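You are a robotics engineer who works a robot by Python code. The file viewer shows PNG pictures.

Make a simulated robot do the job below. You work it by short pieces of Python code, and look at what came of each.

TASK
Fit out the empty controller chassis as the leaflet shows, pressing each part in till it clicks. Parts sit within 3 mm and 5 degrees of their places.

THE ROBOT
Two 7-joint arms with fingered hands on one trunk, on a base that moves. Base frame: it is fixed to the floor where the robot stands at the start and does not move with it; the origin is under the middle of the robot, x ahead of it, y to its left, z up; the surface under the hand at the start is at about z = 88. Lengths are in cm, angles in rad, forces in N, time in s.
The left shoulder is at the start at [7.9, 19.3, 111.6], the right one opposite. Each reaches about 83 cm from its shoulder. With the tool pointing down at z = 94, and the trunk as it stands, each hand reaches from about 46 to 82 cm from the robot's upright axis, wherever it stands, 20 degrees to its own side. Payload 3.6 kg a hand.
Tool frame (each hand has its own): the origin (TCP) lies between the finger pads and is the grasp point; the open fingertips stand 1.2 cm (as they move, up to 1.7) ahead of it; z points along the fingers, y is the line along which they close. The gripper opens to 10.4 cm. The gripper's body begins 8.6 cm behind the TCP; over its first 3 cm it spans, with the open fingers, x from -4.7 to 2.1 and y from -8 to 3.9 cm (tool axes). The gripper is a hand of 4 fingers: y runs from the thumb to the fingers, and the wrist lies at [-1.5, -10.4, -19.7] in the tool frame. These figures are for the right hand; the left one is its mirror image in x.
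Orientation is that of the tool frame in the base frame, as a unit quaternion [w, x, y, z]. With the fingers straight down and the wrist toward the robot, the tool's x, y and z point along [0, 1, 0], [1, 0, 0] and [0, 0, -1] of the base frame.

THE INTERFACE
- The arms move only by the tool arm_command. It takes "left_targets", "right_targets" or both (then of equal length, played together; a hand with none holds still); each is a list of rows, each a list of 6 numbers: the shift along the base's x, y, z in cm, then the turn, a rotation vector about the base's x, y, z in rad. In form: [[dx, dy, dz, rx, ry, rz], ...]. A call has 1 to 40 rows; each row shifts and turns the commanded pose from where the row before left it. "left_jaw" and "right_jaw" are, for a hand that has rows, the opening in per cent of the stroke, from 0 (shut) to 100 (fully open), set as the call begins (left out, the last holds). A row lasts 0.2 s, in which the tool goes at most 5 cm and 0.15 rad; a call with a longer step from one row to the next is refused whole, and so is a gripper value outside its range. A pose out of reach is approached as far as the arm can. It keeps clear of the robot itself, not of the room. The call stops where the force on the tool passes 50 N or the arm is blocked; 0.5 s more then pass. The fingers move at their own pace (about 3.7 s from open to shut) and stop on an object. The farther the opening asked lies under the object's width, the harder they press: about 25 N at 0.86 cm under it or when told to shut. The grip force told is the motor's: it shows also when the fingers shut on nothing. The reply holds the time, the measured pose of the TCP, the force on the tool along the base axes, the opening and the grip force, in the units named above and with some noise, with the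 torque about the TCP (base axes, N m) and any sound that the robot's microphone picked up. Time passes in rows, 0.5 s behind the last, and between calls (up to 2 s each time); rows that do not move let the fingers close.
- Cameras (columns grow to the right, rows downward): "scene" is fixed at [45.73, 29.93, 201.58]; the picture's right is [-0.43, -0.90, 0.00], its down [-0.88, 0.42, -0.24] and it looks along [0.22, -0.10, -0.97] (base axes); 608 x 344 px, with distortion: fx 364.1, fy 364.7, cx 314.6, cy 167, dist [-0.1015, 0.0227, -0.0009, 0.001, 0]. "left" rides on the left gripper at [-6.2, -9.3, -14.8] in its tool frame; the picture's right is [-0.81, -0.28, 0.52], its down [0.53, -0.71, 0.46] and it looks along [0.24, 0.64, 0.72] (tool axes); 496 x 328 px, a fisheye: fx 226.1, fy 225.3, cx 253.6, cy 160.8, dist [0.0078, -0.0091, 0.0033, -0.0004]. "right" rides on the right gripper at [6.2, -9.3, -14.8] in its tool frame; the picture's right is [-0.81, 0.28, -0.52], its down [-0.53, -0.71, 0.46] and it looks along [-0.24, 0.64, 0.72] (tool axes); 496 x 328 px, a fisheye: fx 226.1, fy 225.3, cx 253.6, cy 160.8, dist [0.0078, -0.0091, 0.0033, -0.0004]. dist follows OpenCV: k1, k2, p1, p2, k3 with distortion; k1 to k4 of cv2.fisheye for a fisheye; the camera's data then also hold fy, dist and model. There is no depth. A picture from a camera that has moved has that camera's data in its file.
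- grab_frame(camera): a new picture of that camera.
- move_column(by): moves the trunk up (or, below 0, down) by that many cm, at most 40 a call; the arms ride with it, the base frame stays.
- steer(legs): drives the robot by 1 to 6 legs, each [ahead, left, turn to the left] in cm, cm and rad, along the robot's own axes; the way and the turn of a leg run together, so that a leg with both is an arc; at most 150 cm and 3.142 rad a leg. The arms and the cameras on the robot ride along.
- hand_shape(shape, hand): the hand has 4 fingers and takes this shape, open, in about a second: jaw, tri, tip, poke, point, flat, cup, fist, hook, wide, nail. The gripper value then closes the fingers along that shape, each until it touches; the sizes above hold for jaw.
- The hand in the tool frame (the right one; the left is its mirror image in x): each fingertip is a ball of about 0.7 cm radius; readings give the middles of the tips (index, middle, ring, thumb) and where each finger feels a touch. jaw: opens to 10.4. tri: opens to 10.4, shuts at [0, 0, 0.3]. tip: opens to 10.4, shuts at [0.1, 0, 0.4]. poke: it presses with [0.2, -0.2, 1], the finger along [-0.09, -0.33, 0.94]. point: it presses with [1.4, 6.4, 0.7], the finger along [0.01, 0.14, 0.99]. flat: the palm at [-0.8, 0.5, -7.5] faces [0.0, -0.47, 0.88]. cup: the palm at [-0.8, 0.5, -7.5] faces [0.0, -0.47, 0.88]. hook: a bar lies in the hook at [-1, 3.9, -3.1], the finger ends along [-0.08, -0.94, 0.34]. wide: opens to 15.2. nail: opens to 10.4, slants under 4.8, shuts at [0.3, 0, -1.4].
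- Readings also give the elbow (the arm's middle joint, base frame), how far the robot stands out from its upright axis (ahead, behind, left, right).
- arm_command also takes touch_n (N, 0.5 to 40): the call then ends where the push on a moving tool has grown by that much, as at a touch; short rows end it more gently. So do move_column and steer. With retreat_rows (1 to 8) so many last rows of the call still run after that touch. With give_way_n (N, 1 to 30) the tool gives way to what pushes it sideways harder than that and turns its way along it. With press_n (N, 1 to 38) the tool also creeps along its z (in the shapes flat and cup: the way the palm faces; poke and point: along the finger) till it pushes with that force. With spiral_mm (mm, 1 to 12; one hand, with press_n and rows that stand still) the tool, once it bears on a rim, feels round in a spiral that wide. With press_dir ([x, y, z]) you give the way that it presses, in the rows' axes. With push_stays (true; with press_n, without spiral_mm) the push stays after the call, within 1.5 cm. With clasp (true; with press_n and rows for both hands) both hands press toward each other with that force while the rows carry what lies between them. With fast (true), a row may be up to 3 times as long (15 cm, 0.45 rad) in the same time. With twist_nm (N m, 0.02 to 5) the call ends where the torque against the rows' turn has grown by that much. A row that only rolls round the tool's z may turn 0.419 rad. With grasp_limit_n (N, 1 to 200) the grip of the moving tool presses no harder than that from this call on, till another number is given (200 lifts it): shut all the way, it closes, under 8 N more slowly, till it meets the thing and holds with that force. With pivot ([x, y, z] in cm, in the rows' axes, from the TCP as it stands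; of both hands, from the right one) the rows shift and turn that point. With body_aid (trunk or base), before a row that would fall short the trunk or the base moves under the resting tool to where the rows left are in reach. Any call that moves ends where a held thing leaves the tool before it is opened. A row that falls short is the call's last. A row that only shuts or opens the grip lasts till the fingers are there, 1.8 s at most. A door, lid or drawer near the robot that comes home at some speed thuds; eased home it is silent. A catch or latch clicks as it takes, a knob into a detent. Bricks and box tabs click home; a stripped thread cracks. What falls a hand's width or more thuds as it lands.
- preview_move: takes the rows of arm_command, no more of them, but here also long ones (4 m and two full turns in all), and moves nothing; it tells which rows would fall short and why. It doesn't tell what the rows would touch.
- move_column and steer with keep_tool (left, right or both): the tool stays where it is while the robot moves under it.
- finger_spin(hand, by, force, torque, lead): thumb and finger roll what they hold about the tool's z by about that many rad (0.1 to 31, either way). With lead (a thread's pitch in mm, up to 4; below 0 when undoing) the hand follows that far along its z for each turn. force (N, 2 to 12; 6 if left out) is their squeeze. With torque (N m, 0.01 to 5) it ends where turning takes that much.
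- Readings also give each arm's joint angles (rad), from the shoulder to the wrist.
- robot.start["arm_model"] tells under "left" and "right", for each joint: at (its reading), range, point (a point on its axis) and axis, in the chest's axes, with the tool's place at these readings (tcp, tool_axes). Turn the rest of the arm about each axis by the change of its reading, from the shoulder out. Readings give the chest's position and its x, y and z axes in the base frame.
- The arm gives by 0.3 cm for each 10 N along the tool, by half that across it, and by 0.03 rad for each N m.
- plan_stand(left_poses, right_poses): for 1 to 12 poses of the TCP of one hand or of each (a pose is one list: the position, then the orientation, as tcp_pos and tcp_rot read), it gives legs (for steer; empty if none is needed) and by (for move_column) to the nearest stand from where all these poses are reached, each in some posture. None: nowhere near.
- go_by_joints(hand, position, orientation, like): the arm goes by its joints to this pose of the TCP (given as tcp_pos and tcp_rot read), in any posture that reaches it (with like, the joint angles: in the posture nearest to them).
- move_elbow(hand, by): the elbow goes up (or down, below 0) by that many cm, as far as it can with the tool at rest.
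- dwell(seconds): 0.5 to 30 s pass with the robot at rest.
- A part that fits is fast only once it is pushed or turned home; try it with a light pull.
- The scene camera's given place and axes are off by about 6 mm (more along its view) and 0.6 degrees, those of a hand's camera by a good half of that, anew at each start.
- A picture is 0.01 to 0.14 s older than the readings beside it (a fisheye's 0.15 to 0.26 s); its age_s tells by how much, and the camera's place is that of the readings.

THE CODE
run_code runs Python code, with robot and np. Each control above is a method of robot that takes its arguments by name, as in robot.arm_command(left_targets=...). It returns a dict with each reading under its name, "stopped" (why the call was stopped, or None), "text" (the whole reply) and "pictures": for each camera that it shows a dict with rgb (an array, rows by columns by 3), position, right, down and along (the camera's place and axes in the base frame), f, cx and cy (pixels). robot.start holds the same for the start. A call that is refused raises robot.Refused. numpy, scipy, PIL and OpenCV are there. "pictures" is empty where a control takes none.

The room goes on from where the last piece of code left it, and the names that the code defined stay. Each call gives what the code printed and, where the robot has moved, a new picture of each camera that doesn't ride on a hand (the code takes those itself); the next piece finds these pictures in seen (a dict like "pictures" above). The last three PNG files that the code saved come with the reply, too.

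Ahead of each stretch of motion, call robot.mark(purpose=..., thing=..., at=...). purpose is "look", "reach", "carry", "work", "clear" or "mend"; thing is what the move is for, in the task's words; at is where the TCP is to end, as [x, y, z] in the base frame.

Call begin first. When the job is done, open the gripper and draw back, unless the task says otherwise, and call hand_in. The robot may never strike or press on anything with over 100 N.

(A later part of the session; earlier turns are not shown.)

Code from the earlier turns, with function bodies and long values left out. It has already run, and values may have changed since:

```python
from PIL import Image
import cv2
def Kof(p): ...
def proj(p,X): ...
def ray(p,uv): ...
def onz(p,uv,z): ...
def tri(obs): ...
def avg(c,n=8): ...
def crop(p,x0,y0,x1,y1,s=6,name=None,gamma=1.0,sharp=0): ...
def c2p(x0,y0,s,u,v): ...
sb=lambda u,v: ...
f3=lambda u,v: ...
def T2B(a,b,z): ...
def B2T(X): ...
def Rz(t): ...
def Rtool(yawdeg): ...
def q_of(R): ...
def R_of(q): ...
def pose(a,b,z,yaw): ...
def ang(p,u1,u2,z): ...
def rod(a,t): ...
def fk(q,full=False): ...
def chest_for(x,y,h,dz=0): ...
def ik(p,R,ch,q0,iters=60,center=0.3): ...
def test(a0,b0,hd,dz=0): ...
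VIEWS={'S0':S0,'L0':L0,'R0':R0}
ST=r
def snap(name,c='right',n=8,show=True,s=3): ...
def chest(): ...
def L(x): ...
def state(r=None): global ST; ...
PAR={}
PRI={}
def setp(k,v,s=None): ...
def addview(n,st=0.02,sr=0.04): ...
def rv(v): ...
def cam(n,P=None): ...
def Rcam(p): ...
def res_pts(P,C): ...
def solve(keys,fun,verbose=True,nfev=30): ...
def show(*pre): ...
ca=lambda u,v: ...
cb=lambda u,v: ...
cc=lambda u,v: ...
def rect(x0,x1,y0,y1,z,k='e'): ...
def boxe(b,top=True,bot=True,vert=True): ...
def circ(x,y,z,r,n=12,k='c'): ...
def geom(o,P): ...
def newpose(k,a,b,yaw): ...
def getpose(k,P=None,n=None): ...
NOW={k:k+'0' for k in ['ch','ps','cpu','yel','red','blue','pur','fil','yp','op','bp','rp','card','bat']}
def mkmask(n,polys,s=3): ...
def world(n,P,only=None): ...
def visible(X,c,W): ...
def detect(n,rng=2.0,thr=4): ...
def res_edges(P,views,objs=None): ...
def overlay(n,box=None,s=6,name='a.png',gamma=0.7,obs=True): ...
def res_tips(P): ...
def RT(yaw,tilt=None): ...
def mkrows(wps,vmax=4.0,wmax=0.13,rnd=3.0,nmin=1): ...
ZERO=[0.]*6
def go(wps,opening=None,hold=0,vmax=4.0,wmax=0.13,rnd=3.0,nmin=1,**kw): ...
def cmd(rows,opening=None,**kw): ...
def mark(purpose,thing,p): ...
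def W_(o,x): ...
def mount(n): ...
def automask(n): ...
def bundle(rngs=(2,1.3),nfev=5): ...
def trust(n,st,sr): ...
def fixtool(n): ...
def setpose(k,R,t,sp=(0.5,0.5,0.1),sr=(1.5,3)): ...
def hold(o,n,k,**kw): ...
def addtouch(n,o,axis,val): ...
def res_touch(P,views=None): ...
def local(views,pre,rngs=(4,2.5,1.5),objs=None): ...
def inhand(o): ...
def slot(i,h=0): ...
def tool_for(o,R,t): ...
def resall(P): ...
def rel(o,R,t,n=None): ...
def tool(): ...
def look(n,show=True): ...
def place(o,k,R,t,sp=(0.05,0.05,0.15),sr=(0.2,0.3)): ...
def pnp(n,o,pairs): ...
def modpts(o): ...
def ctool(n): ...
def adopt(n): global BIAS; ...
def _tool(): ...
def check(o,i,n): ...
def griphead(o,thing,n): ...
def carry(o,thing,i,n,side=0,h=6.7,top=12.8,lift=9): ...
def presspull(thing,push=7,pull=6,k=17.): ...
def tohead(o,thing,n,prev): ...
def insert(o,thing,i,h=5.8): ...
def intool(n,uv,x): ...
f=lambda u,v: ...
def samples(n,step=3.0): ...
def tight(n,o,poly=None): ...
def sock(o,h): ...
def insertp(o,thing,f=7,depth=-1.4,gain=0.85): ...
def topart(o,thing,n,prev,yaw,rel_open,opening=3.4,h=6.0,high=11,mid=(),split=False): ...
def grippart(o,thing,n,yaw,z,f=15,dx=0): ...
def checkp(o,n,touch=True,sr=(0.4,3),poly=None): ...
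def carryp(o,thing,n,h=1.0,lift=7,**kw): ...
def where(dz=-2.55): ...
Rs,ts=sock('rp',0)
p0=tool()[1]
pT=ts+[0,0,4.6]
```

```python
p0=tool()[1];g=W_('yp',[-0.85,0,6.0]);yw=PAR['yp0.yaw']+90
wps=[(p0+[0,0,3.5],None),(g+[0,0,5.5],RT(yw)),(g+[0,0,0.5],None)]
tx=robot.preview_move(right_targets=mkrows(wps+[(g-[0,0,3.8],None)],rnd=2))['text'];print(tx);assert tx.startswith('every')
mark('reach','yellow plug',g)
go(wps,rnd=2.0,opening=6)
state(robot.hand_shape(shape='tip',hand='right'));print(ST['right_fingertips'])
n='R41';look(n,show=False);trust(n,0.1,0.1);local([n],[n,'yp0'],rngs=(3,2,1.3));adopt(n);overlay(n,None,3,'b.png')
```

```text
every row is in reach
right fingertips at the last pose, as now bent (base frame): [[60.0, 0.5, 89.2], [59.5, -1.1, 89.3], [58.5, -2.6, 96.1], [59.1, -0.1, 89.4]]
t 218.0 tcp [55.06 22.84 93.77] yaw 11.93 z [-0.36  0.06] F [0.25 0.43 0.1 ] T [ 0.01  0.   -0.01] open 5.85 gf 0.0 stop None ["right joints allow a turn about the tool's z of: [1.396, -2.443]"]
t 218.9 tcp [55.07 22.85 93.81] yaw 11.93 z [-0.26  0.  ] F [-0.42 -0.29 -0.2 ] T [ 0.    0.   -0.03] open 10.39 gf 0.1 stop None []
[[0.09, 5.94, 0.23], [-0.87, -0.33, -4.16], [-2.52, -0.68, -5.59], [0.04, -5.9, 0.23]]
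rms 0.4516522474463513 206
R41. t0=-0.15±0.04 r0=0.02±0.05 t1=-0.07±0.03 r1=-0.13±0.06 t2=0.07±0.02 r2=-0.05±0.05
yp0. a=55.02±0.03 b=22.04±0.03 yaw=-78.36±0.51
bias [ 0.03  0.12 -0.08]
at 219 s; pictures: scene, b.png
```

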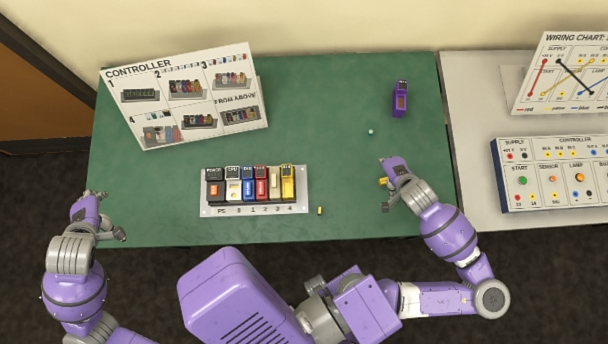

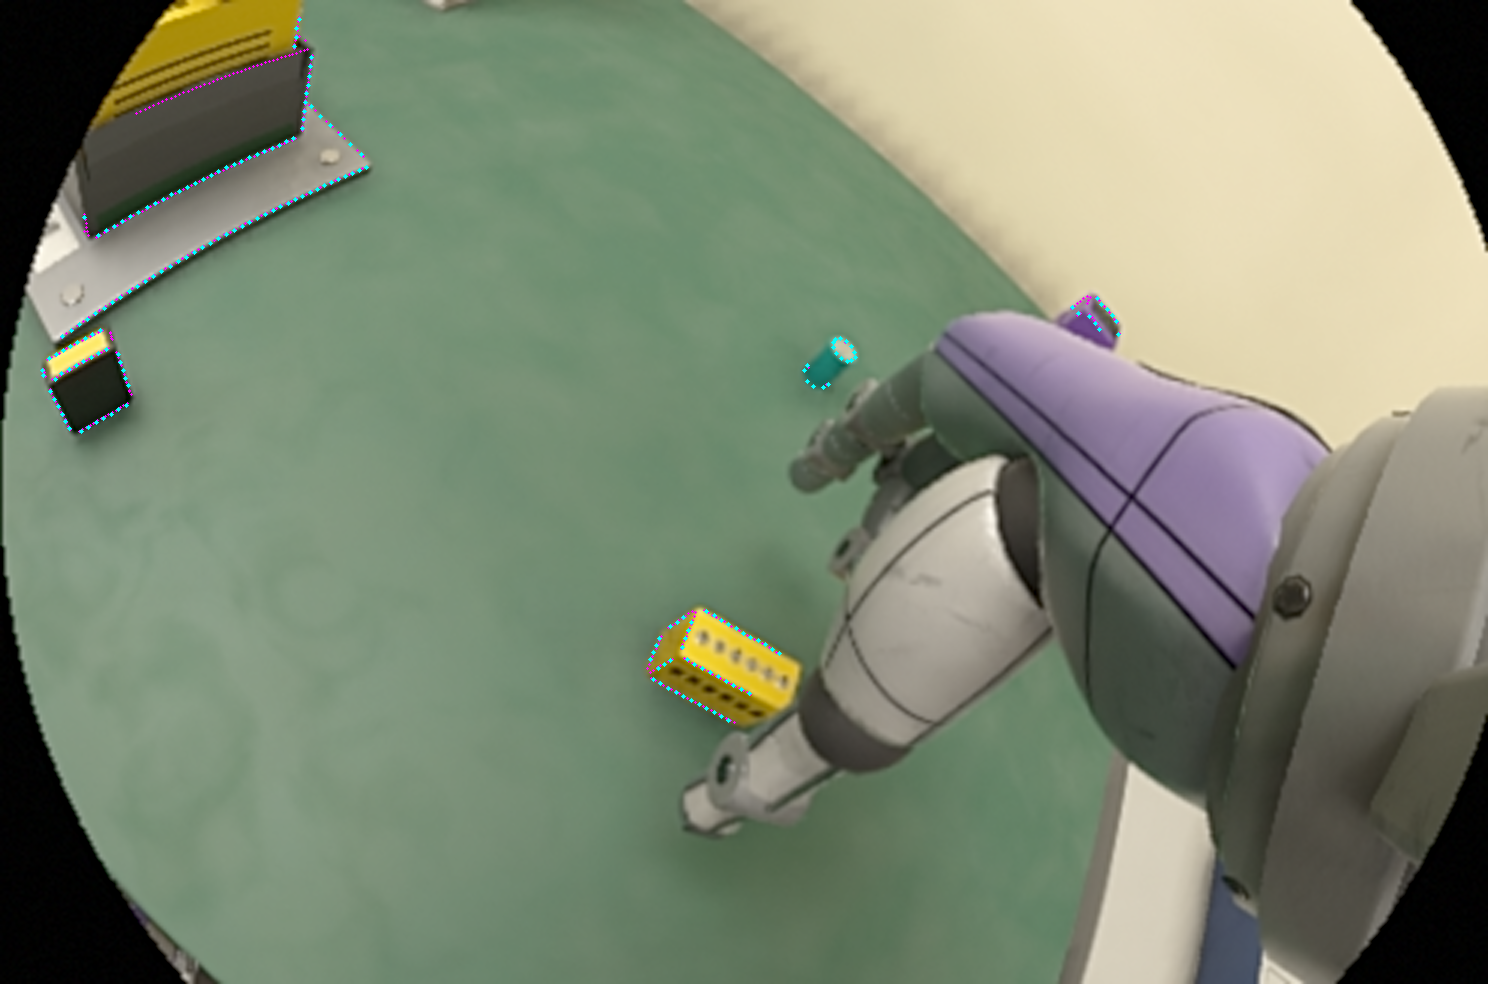

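```python
def aftergrip(o,n,poly=None,touch=True):
    print(ST['right_fingertips'],ST.get('right_touch'),ST.get('right_mean force'))
    look(n,show=False);hold(o,n,o+'H',sp=(0.3,0.3,0.04),sr=(0.3,5));trust(n,0.08,0.1);tight(n,o,poly)
    T=ST.get('right_touch');ok=bool(T) and all(T[i] is not None for i in (0,3))
    if ok and touch: addtouch(n,o,1,lambda P:0)
    local([n],[o+'H',n],rngs=(4,2,1.3));adopt(n);print(inhand(o));overlay(n,(200,150,300,260),11,'b.png')
    return ok
g=W_('yp',[-0.85,0,2.2]);mark('reach','yellow plug',g)
go([(g,RT(PAR['yp0.yaw']+90))],vmax=0.8,opening=0,grasp_limit_n=15,hold=14)
print(aftergrip('yp','R42'))
```

```text
t 223.5 tcp [54.76 22.85 90.2 ] yaw 11.45 z [0.15 0.05] F [ 0.27  0.65 -0.3 ] T [-0.02  0.   -0.03] open 7.19 gf 0.0 stop None ["right joints allow a turn about the tool's z of: [0.349, -2.793]"]
[[0.0, 5.34, 0.42], [-0.95, -0.43, -4.73], [-2.52, -0.68, -5.59], [0.01, -2.71, 0.34]] None [0.02, -0.02, -0.05]
rms 0.5444791346261002 195
ypH. a=55.04±0.04 b=22.03±0.03 z=0.00±0.04 yaw=-77.43±0.65 rx=0.03±0.26 ry=0.06±0.29
R42. t0=-0.10±0.04 r0=0.06±0.06 t1=-0.03±0.03 r1=-0.13±0.05 t2=-0.11±0.02 r2=0.07±0.04
bias [-0.1   0.06  0.06]
(array([[-1.  ,  0.02, -0.  ],
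       [ 0.02,  1.  ,  0.  ],
       [ 0.  ,  0.  , -1.  ]]), array([-0.97,  0.16,  2.3 ]))
False
at 228 s; pictures: scene, b.png
```

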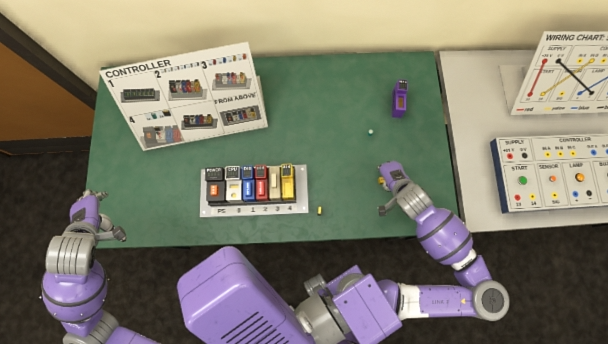

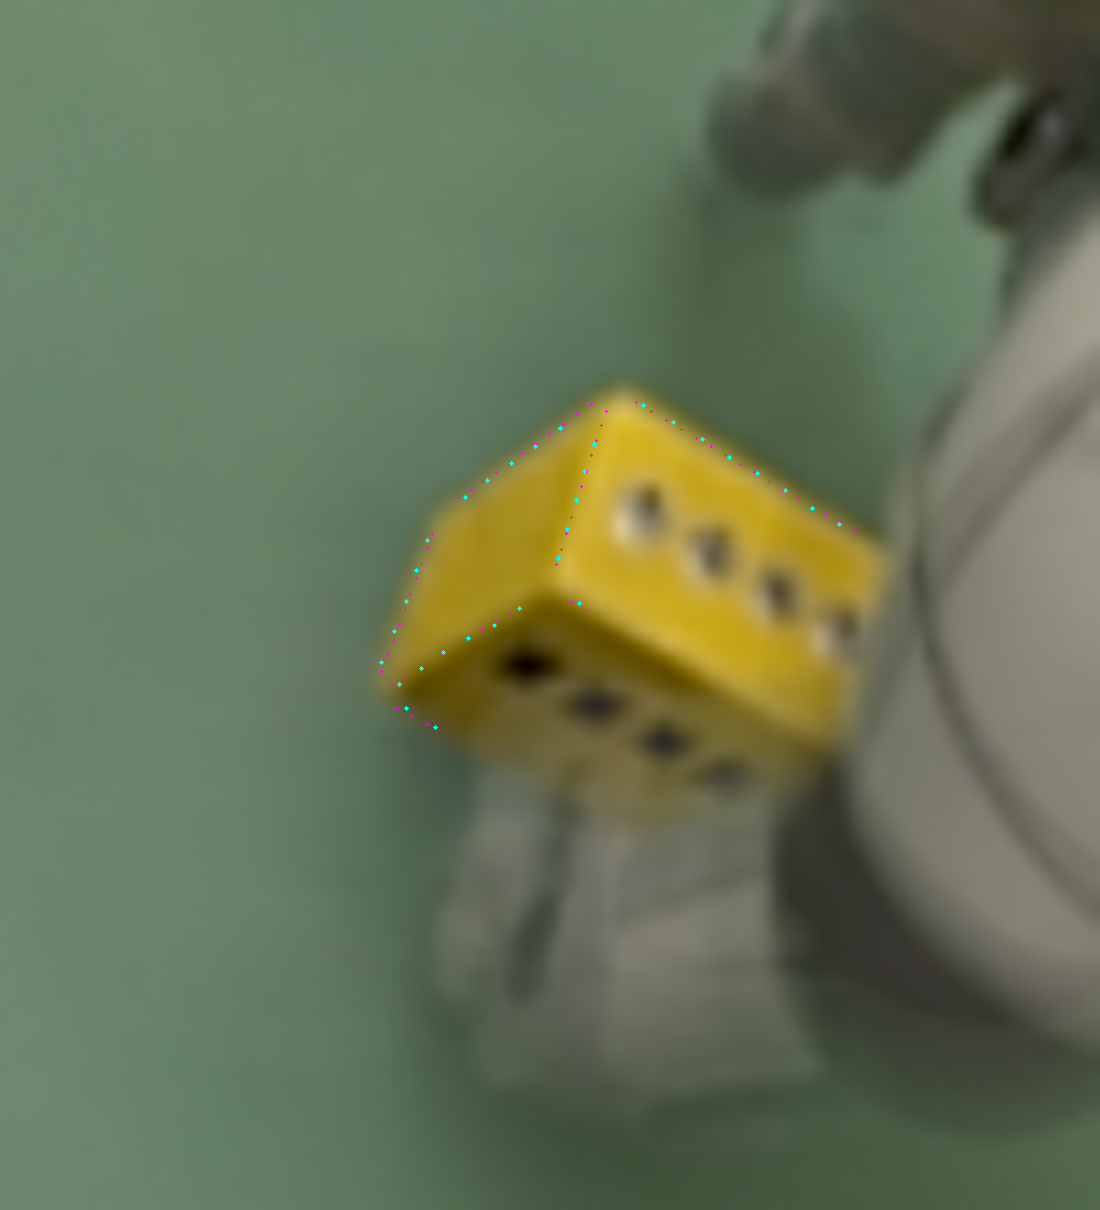

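```python
p=robot.grab_frame(camera='right')['pictures']['right'];crop(p,180,100,340,280,7,'a.png',gamma=0.8)
```

```text
at 230 s; pictures: a.png
```

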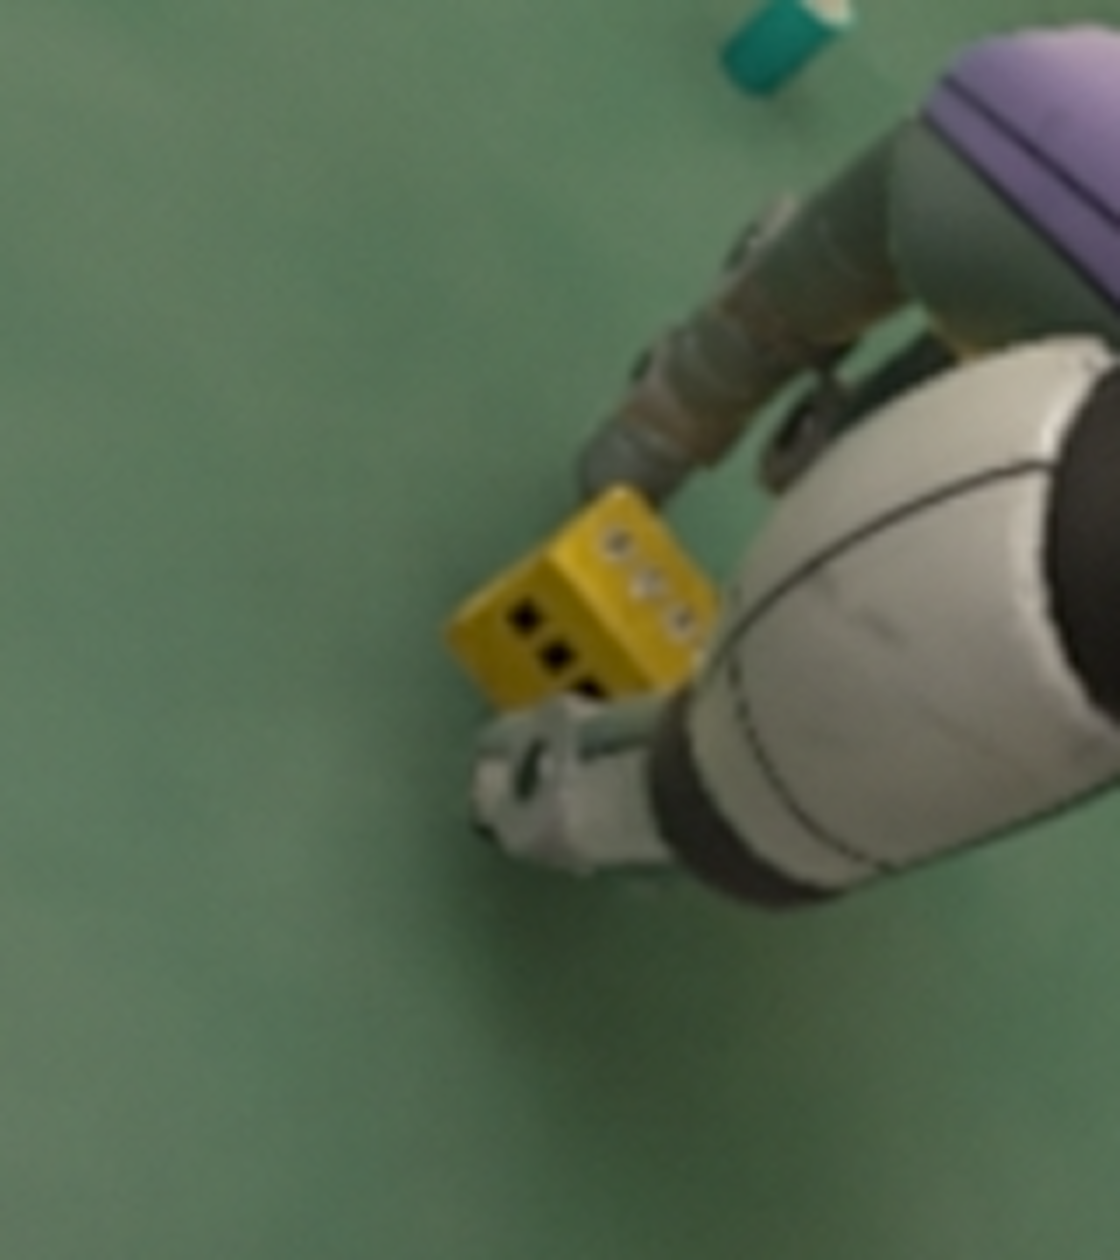

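```python
state(robot.dwell(seconds=0.5));print(ST['right_fingertips'],ST.get('right_touch'))
p=robot.grab_frame(camera='right')['pictures']['right'];crop(p,180,100,340,280,7,'a.png',gamma=0.8)
```

```text
t 231.8 tcp [54.76 22.86 90.2 ] yaw 11.45 z [0.15 0.05] F [ 0.1 -0.5 -0.3] T [ 0.05 -0.01  0.01] open 1.61 gf 15.0 stop None []
[[-0.09, 2.43, 0.44], [-0.89, -0.33, -4.93], [-2.51, -0.65, -5.73], [-0.03, -0.29, 0.27]] [[0.12, 2.03, 0.44], None, None, [-0.02, 0.12, 0.41]]
at 232 s; pictures: scene, a.png
```

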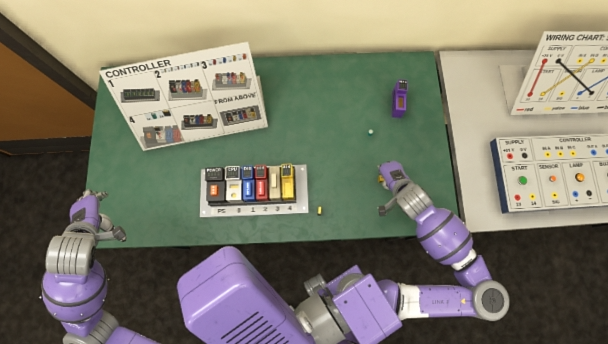

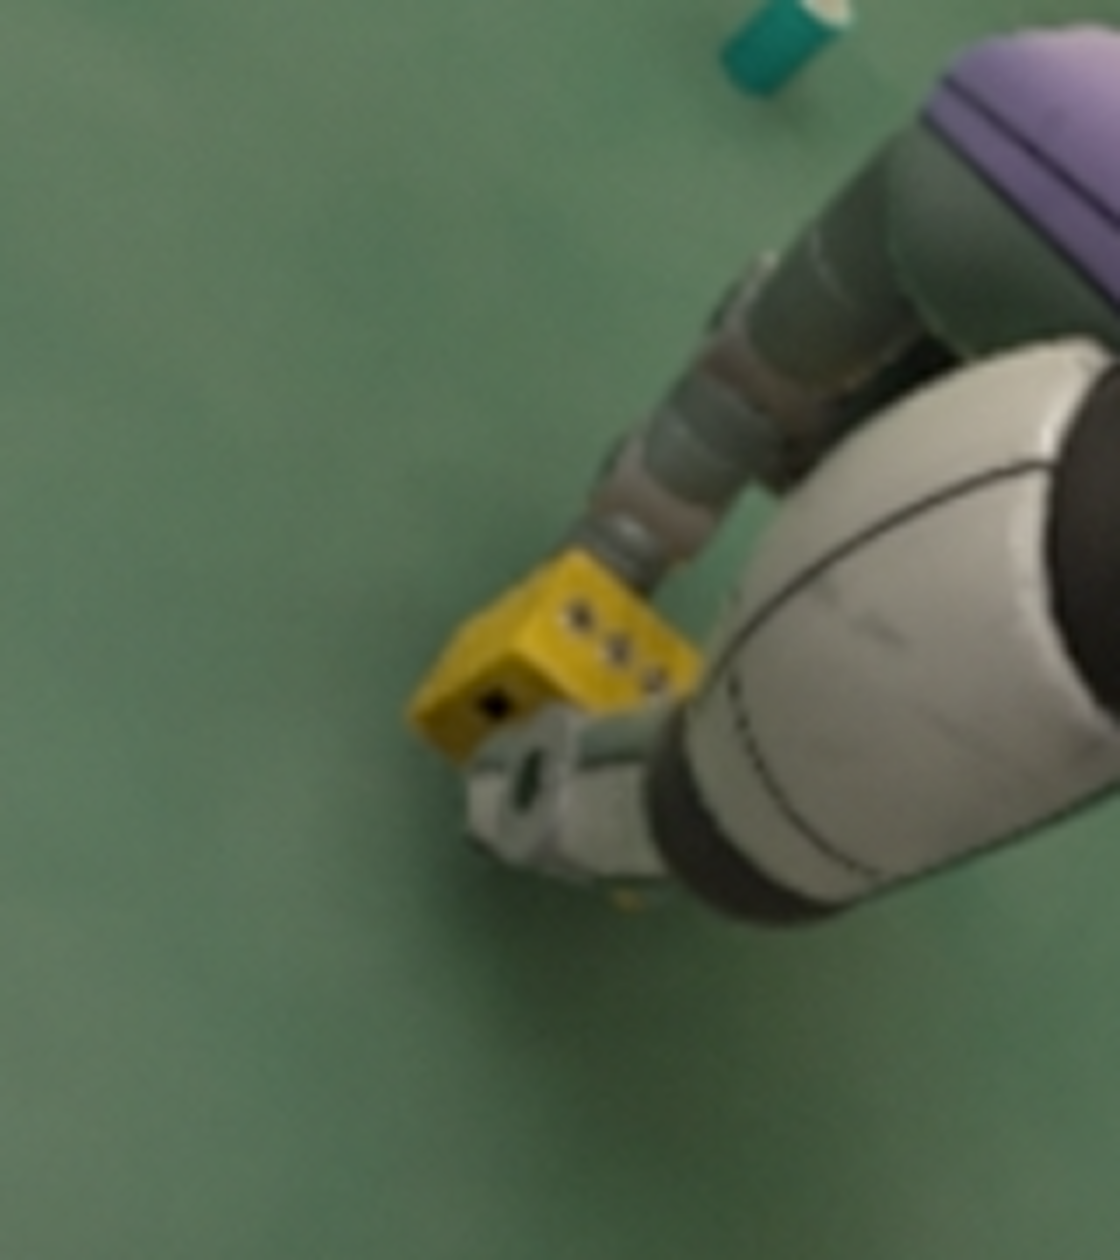

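```python
n='R43';look(n,show=False);hold('yp',n,'ypH2',sp=(1.5,1.5,0.2),sr=(10,20));trust(n,0.08,0.1)
f=lambda u,v:c2p(180,100,7,u,v)
poly=np.array([f(*x) for x in [(462,765),(500,730),(550,700),(590,716),(685,695),(745,560),(850,420),(1100,340),(1100,930),(560,885),(465,820)]])+0.5
tight(n,'yp',poly);local([n],[n],rngs=(2,),objs=[o for o in NOW if o!='yp'])
l,w,h=PAR['D.pL']/2,PAR['D.pW']/2,PAR['D.pH']
pnp(n,'yp',[((-l,w,h),f(581,547)),((-l,-w,h),f(514,645)),((-l,-w,0),f(405,717)),((-l,w,0),f(463,622)),((l,-w,0),f(628,912))])
addtouch(n,'yp',1,lambda P:0)
local([n],['ypH2',n],rngs=(2,1.3));adopt(n);print(inhand('yp'));overlay(n,(200,140,300,250),11,'b.png')
```

```text
rms 0.7148734443904525 157
R43. t0=-0.09±0.04 r0=0.03±0.06 t1=-0.03±0.03 r1=-0.11±0.05 t2=-0.10±0.02 r2=0.05±0.05
[-0.1 -0.2  0.2  0.1 -0.4  0.1  0.5  0.3 -0.2 -0.3  0.4  0.1  0.1 -0.7  0.1 -0. ]
rms 0.5544051251550722 183
ypH2. a=55.87±0.05 b=22.00±0.03 z=-0.18±0.06 yaw=-88.12±0.99 rx=0.12±0.73 ry=-0.01±1.03
R43. t0=-0.10±0.04 r0=0.06±0.06 t1=-0.04±0.03 r1=-0.13±0.05 t2=-0.12±0.02 r2=0.07±0.05
bias [-0.09  0.07  0.07]
(array([[-0.99, -0.17, -0.  ],
       [-0.17,  0.99,  0.  ],
       [ 0.  ,  0.  , -1.  ]]), array([-1.16,  0.95,  2.5 ]))
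at 232 s; pictures: b.png
```

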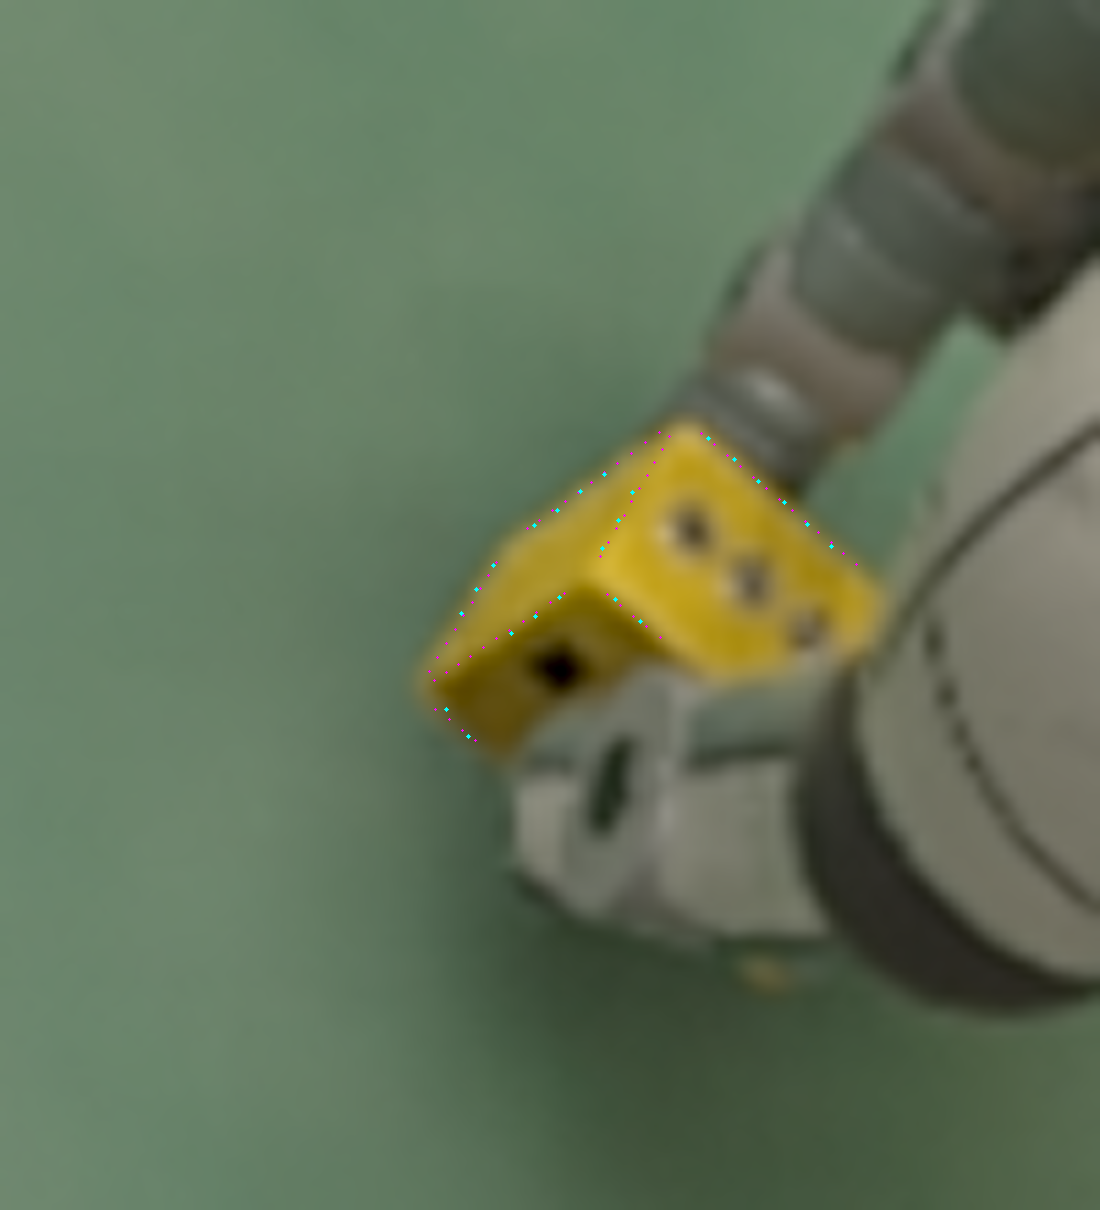

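```python
PRI['ypH2.z']=(0,0.03);PRI['ypH2.rx']=(0,0.3);PRI['ypH2.ry']=(0,0.3)
local([n],['ypH2',n],rngs=(2,1.3));adopt(n);print(inhand('yp'),res_touch(PAR,[n]))
carryp('yp','yellow plug','R44',poly=poly,sr=(1,3),h=0.9)
```

```text
rms 0.5649978013688302 183
ypH2. a=55.75±0.04 b=22.03±0.03 z=-0.02±0.03 yaw=-88.37±0.90 rx=-0.01±0.28 ry=-0.02±0.29
R43. t0=-0.08±0.04 r0=0.07±0.06 t1=-0.05±0.03 r1=-0.11±0.05 t2=-0.12±0.02 r2=0.09±0.04
bias [-0.09  0.06  0.08]
(array([[-0.99, -0.17, -0.  ],
       [-0.17,  0.99,  0.  ],
       [ 0.  ,  0.  , -1.  ]]), array([-1.1 ,  0.84,  2.35])) [0.  0.8]
t 235.9 tcp [51.83 51.18 99.1 ] yaw 99.72 z [0.05 0.25] F [ 0.18  0.08 -0.8 ] T [ 0.03 -0.02 -0.05] open 1.66 gf 14.9 stop None ["right joints allow a turn about the tool's z of: [1.047, -2.967]"]
[[0.11, 2.34, 0.41], [-0.98, -0.17, -5.89], [-2.6, -0.45, -6.66], [-0.03, -0.29, 0.27]] [[0.14, 2.02, 0.4], None, None, [-0.05, 0.13, 0.32]] [0.25, 0.02, -0.06]
rms 0.5626854688768792 353
ypHR44. a=52.55±0.03 b=52.30±0.04 z=8.95±0.03 yaw=4.41±0.75 rx=-1.11±0.69 ry=2.68±0.61
R44. t0=-0.04±0.03 r0=0.02±0.05 t1=-0.01±0.02 r1=0.06±0.05 t2=0.02±0.01 r2=-0.02±0.05
bias [-0.05 -0.01 -0.05]
offset [-0.11 -0.07  0.82] rot [-1.    2.73  4.21]
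(array([[-0.99, -0.09, -0.05],
       [-0.09,  1.  ,  0.01],
       [ 0.05,  0.02, -1.  ]]), array([-0.95,  0.98,  2.27])) [ 0.  -0.8]
at 236 s; pictures: scene, a.png
```

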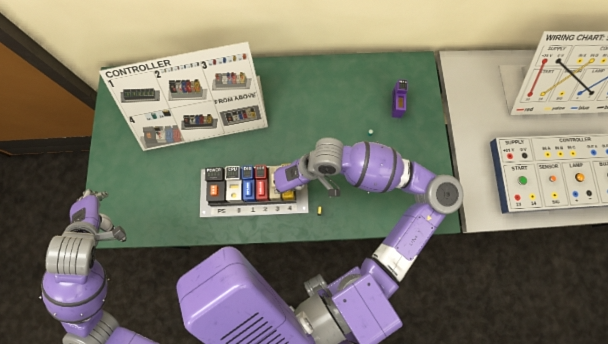

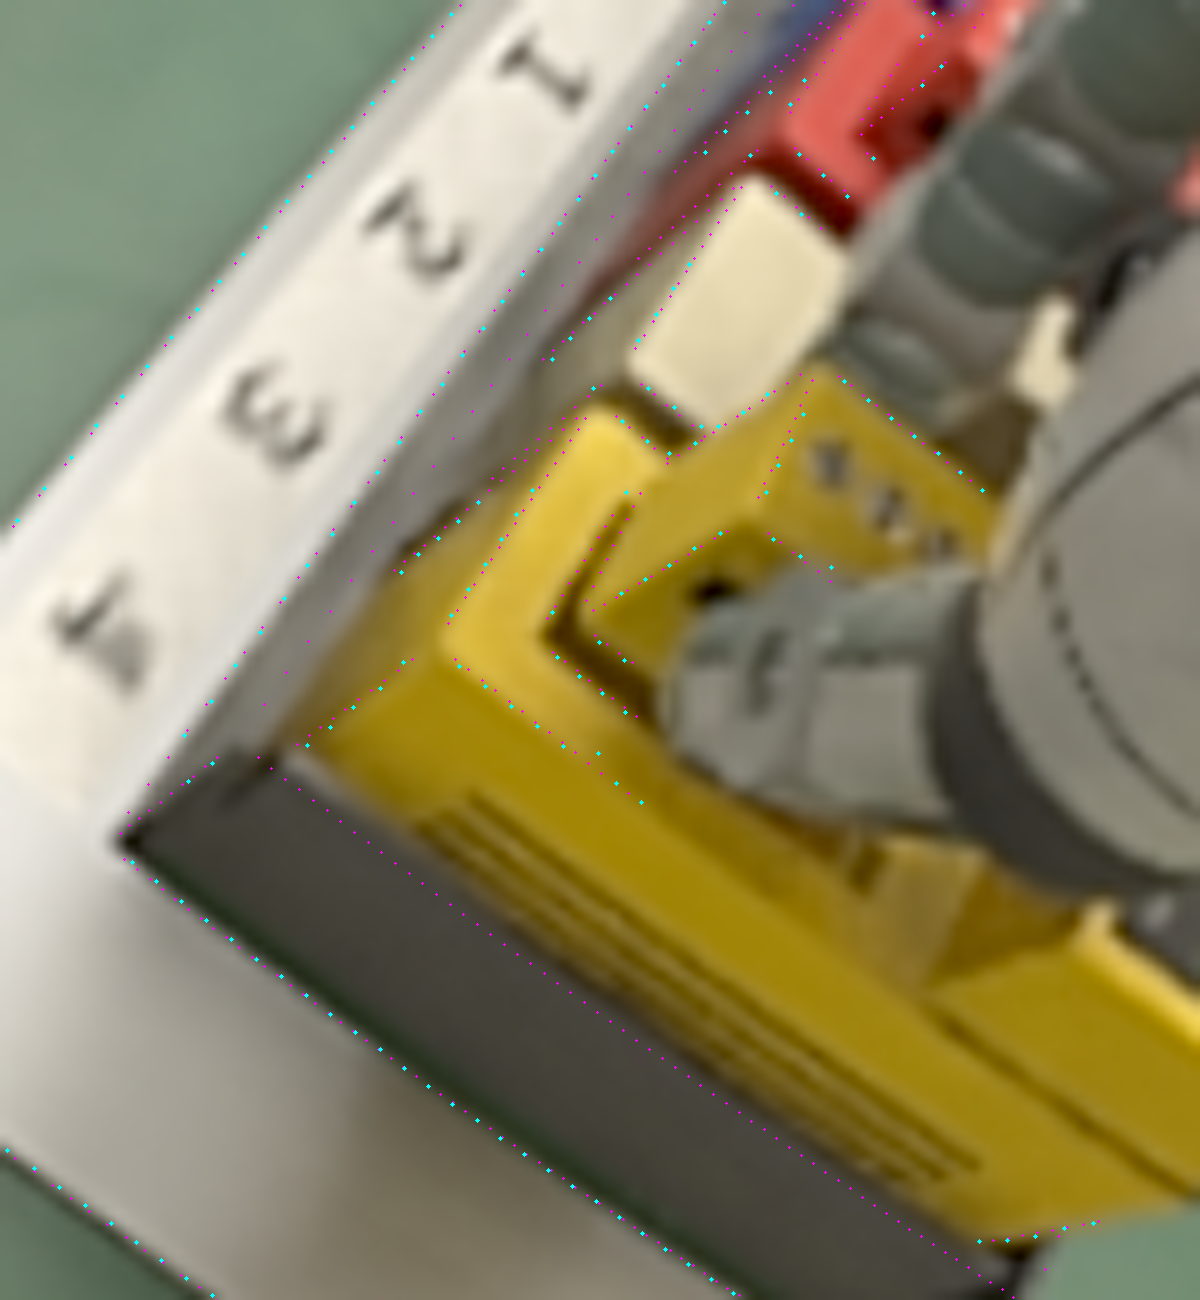

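```python
n='R44'
local([n],['ypHR44',n,'yel1'],rngs=(1.5,1.3));adopt(n);rel('yp',*sock('yp',0))
def wire(n,o,box,s,name,extra=None):
    a=np.ascontiguousarray(crop(VIEWS[n],*box,s,gamma=0.7,sharp=0.8));b=a.copy();R,t,bx,ln,k=world(n,PAR)[o];c=cam(n)
    f=lambda u:tuple(np.round(((u-np.array(box[:2]))+0.5)*s-0.5).astype(int).tolist())
    for l in ln: u=proj(c,l);cv2.line(b,f(u[0]),f(u[1]),(255,0,255),1)
    if extra:
        R,t,bx,ln,k=world(n,PAR)[extra]
        for l,kk in zip(ln,k):
            if kk in 'sc': u=proj(c,l);cv2.line(b,f(u[0]),f(u[1]),(0,255,255),1)
    Image.fromarray(np.hstack([a,b])).save(name)
wire(n,'yp',(225,170,290,240),14,'a.png','yel')
```

```text
rms 0.5400984004782643 359
ypHR44. a=52.55±0.03 b=52.29±0.04 z=8.94±0.03 yaw=4.43±0.75 rx=-1.08±0.69 ry=2.66±0.61
R44. t0=-0.06±0.03 r0=-0.03±0.05 t1=0.02±0.03 r1=0.04±0.06 t2=0.02±0.01 r2=-0.02±0.05
yel1. a=54.65±0.02 b=52.35±0.02 z=1.65±0.02 yaw=0.35±0.17 rx=-0.01±0.05 ry=-0.02±0.05
bias [-0.04 -0.02 -0.06]
offset [-0.11 -0.05  0.81] rot [-0.96  2.7   4.08]
at 236 s; pictures: a.png
```

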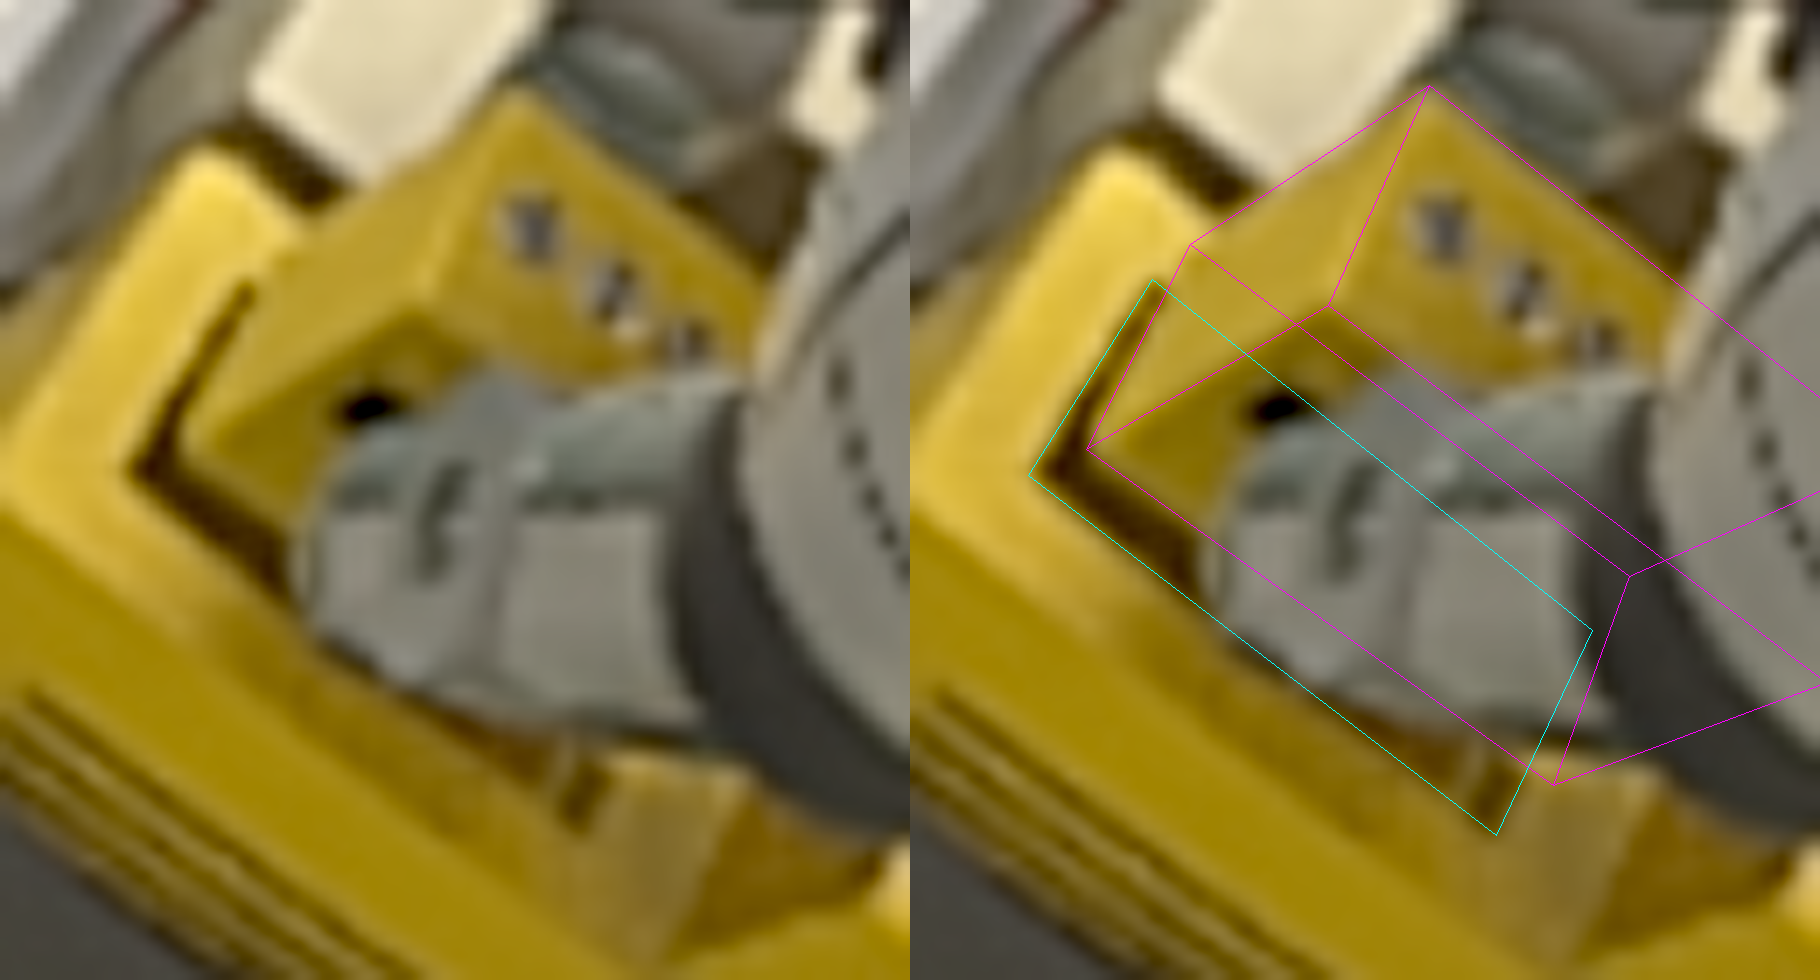

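```python
pT,Rg=tool_for('yp',*sock('yp',0.35));mark('carry','yellow plug',pT-[0,0,1])
go([(pT,Rg)],vmax=0.5,wmax=0.04,hold=3)
checkp('yp','R45',poly=poly,sr=(1,2))
def finalp(o,thing,f=7,gain=0.7,depth=1.7):
    Ro,to=getpose(NOW[o],n=tool());d=(sock(o,0)[1]-to)*[1,1,0]*gain
    mark('work',thing,tool()[1]-[0,0,1.0])
    cmd([[d[0],d[1],-0.1,0,0,0]]+[[0,0,-0.2,0,0,0]]*int(round(depth/0.2)),touch_n=f);rel(o,*sock(o,0));print(ST['right_fingertips'],ST.get('right_touch'))
    return 'snap' in ST['text']
def after(o,n,poly=None):
    look(n,show=False);tight(n,o,poly);trust(n,0.1,0.12);local([n],[n],rngs=(2,1.3),objs=[x for x in NOW if x!=o]);adopt(n);rel(o,*sock(o,0));overlay(n,(180,140,300,270),10,'b.png',obs=False)
ok=finalp('yp','yellow plug');after('yp','R46',poly)
```

```text
t 237.6 tcp [51.63 51.23 98.65] yaw 96.25 z [2.99 0.78] F [-0.25  0.33 -0.1 ] T [0.01 0.01 0.01] open 1.66 gf 14.9 stop None ["right joints allow a turn about the tool's z of: [0.698, -3.142]"]
[[0.11, 2.34, 0.41], [-0.98, -0.17, -5.89], [-2.6, -0.45, -6.66], [-0.03, -0.29, 0.27]] [[0.06, 2.04, 0.43], None, None, [-0.01, 0.09, 0.27]] [-0.12, -0.3, -0.1]
rms 0.45697508919465857 376
ypHR45. a=52.59±0.03 b=52.24±0.04 z=8.62±0.03 yaw=0.53±0.73 rx=-0.98±0.69 ry=0.45±0.59
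R45. t0=0.06±0.03 r0=0.05±0.04 t1=-0.01±0.02 r1=0.01±0.05 t2=0.07±0.01 r2=-0.10±0.04
bias [ 0.05  0.06 -0.02]
offset [-0.07 -0.1   0.49] rot [-0.97  0.46  0.18]
(array([[-0.99, -0.1 , -0.06],
       [-0.1 ,  0.99,  0.03],
       [ 0.06,  0.03, -1.  ]]), array([-0.91,  0.9 ,  2.21])) [0.   0.32]
t 240.1 tcp [51.79 51.26 97.53] yaw 96.25 z [2.99 0.78] F [0.41 0.06 1.7 ] T [ 0.   -0.01 -0.01] open 1.69 gf 14.4 stop stopped in row 9 (right hand): the force on the tool changed by as much as was asked; the commanded pose now lies on the row's line, as far along as the tool got ["right joints allow a turn about the tool's z of: [0.698, -3.142]", 'heard: snap', "stopped in row 9 (right hand): the force on the tool changed by as much as was asked; the commanded pose now lies on the row's line, as far along as the tool got"]
offset [ 0.11  0.01 -0.65] rot [-1.11  0.3   0.28]
[[0.12, 2.41, 0.26], [-0.98, -0.17, -5.89], [-2.6, -0.45, -6.66], [-0.03, -0.29, 0.27]] [[0.04, 1.99, 0.35], None, None, [0.07, 0.09, 0.26]]
rms 0.49706164886023396 364
R46. t0=0.05±0.02 r0=0.04±0.04 t1=0.06±0.02 r1=-0.02±0.05 t2=0.03±0.01 r2=-0.06±0.04
bias [ 0.09 -0.01 -0.03]
offset [ 0.02 -0.03 -0.64] rot [-0.95  0.48  0.22]
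at 240 s; pictures: scene, a.png, b.png
```

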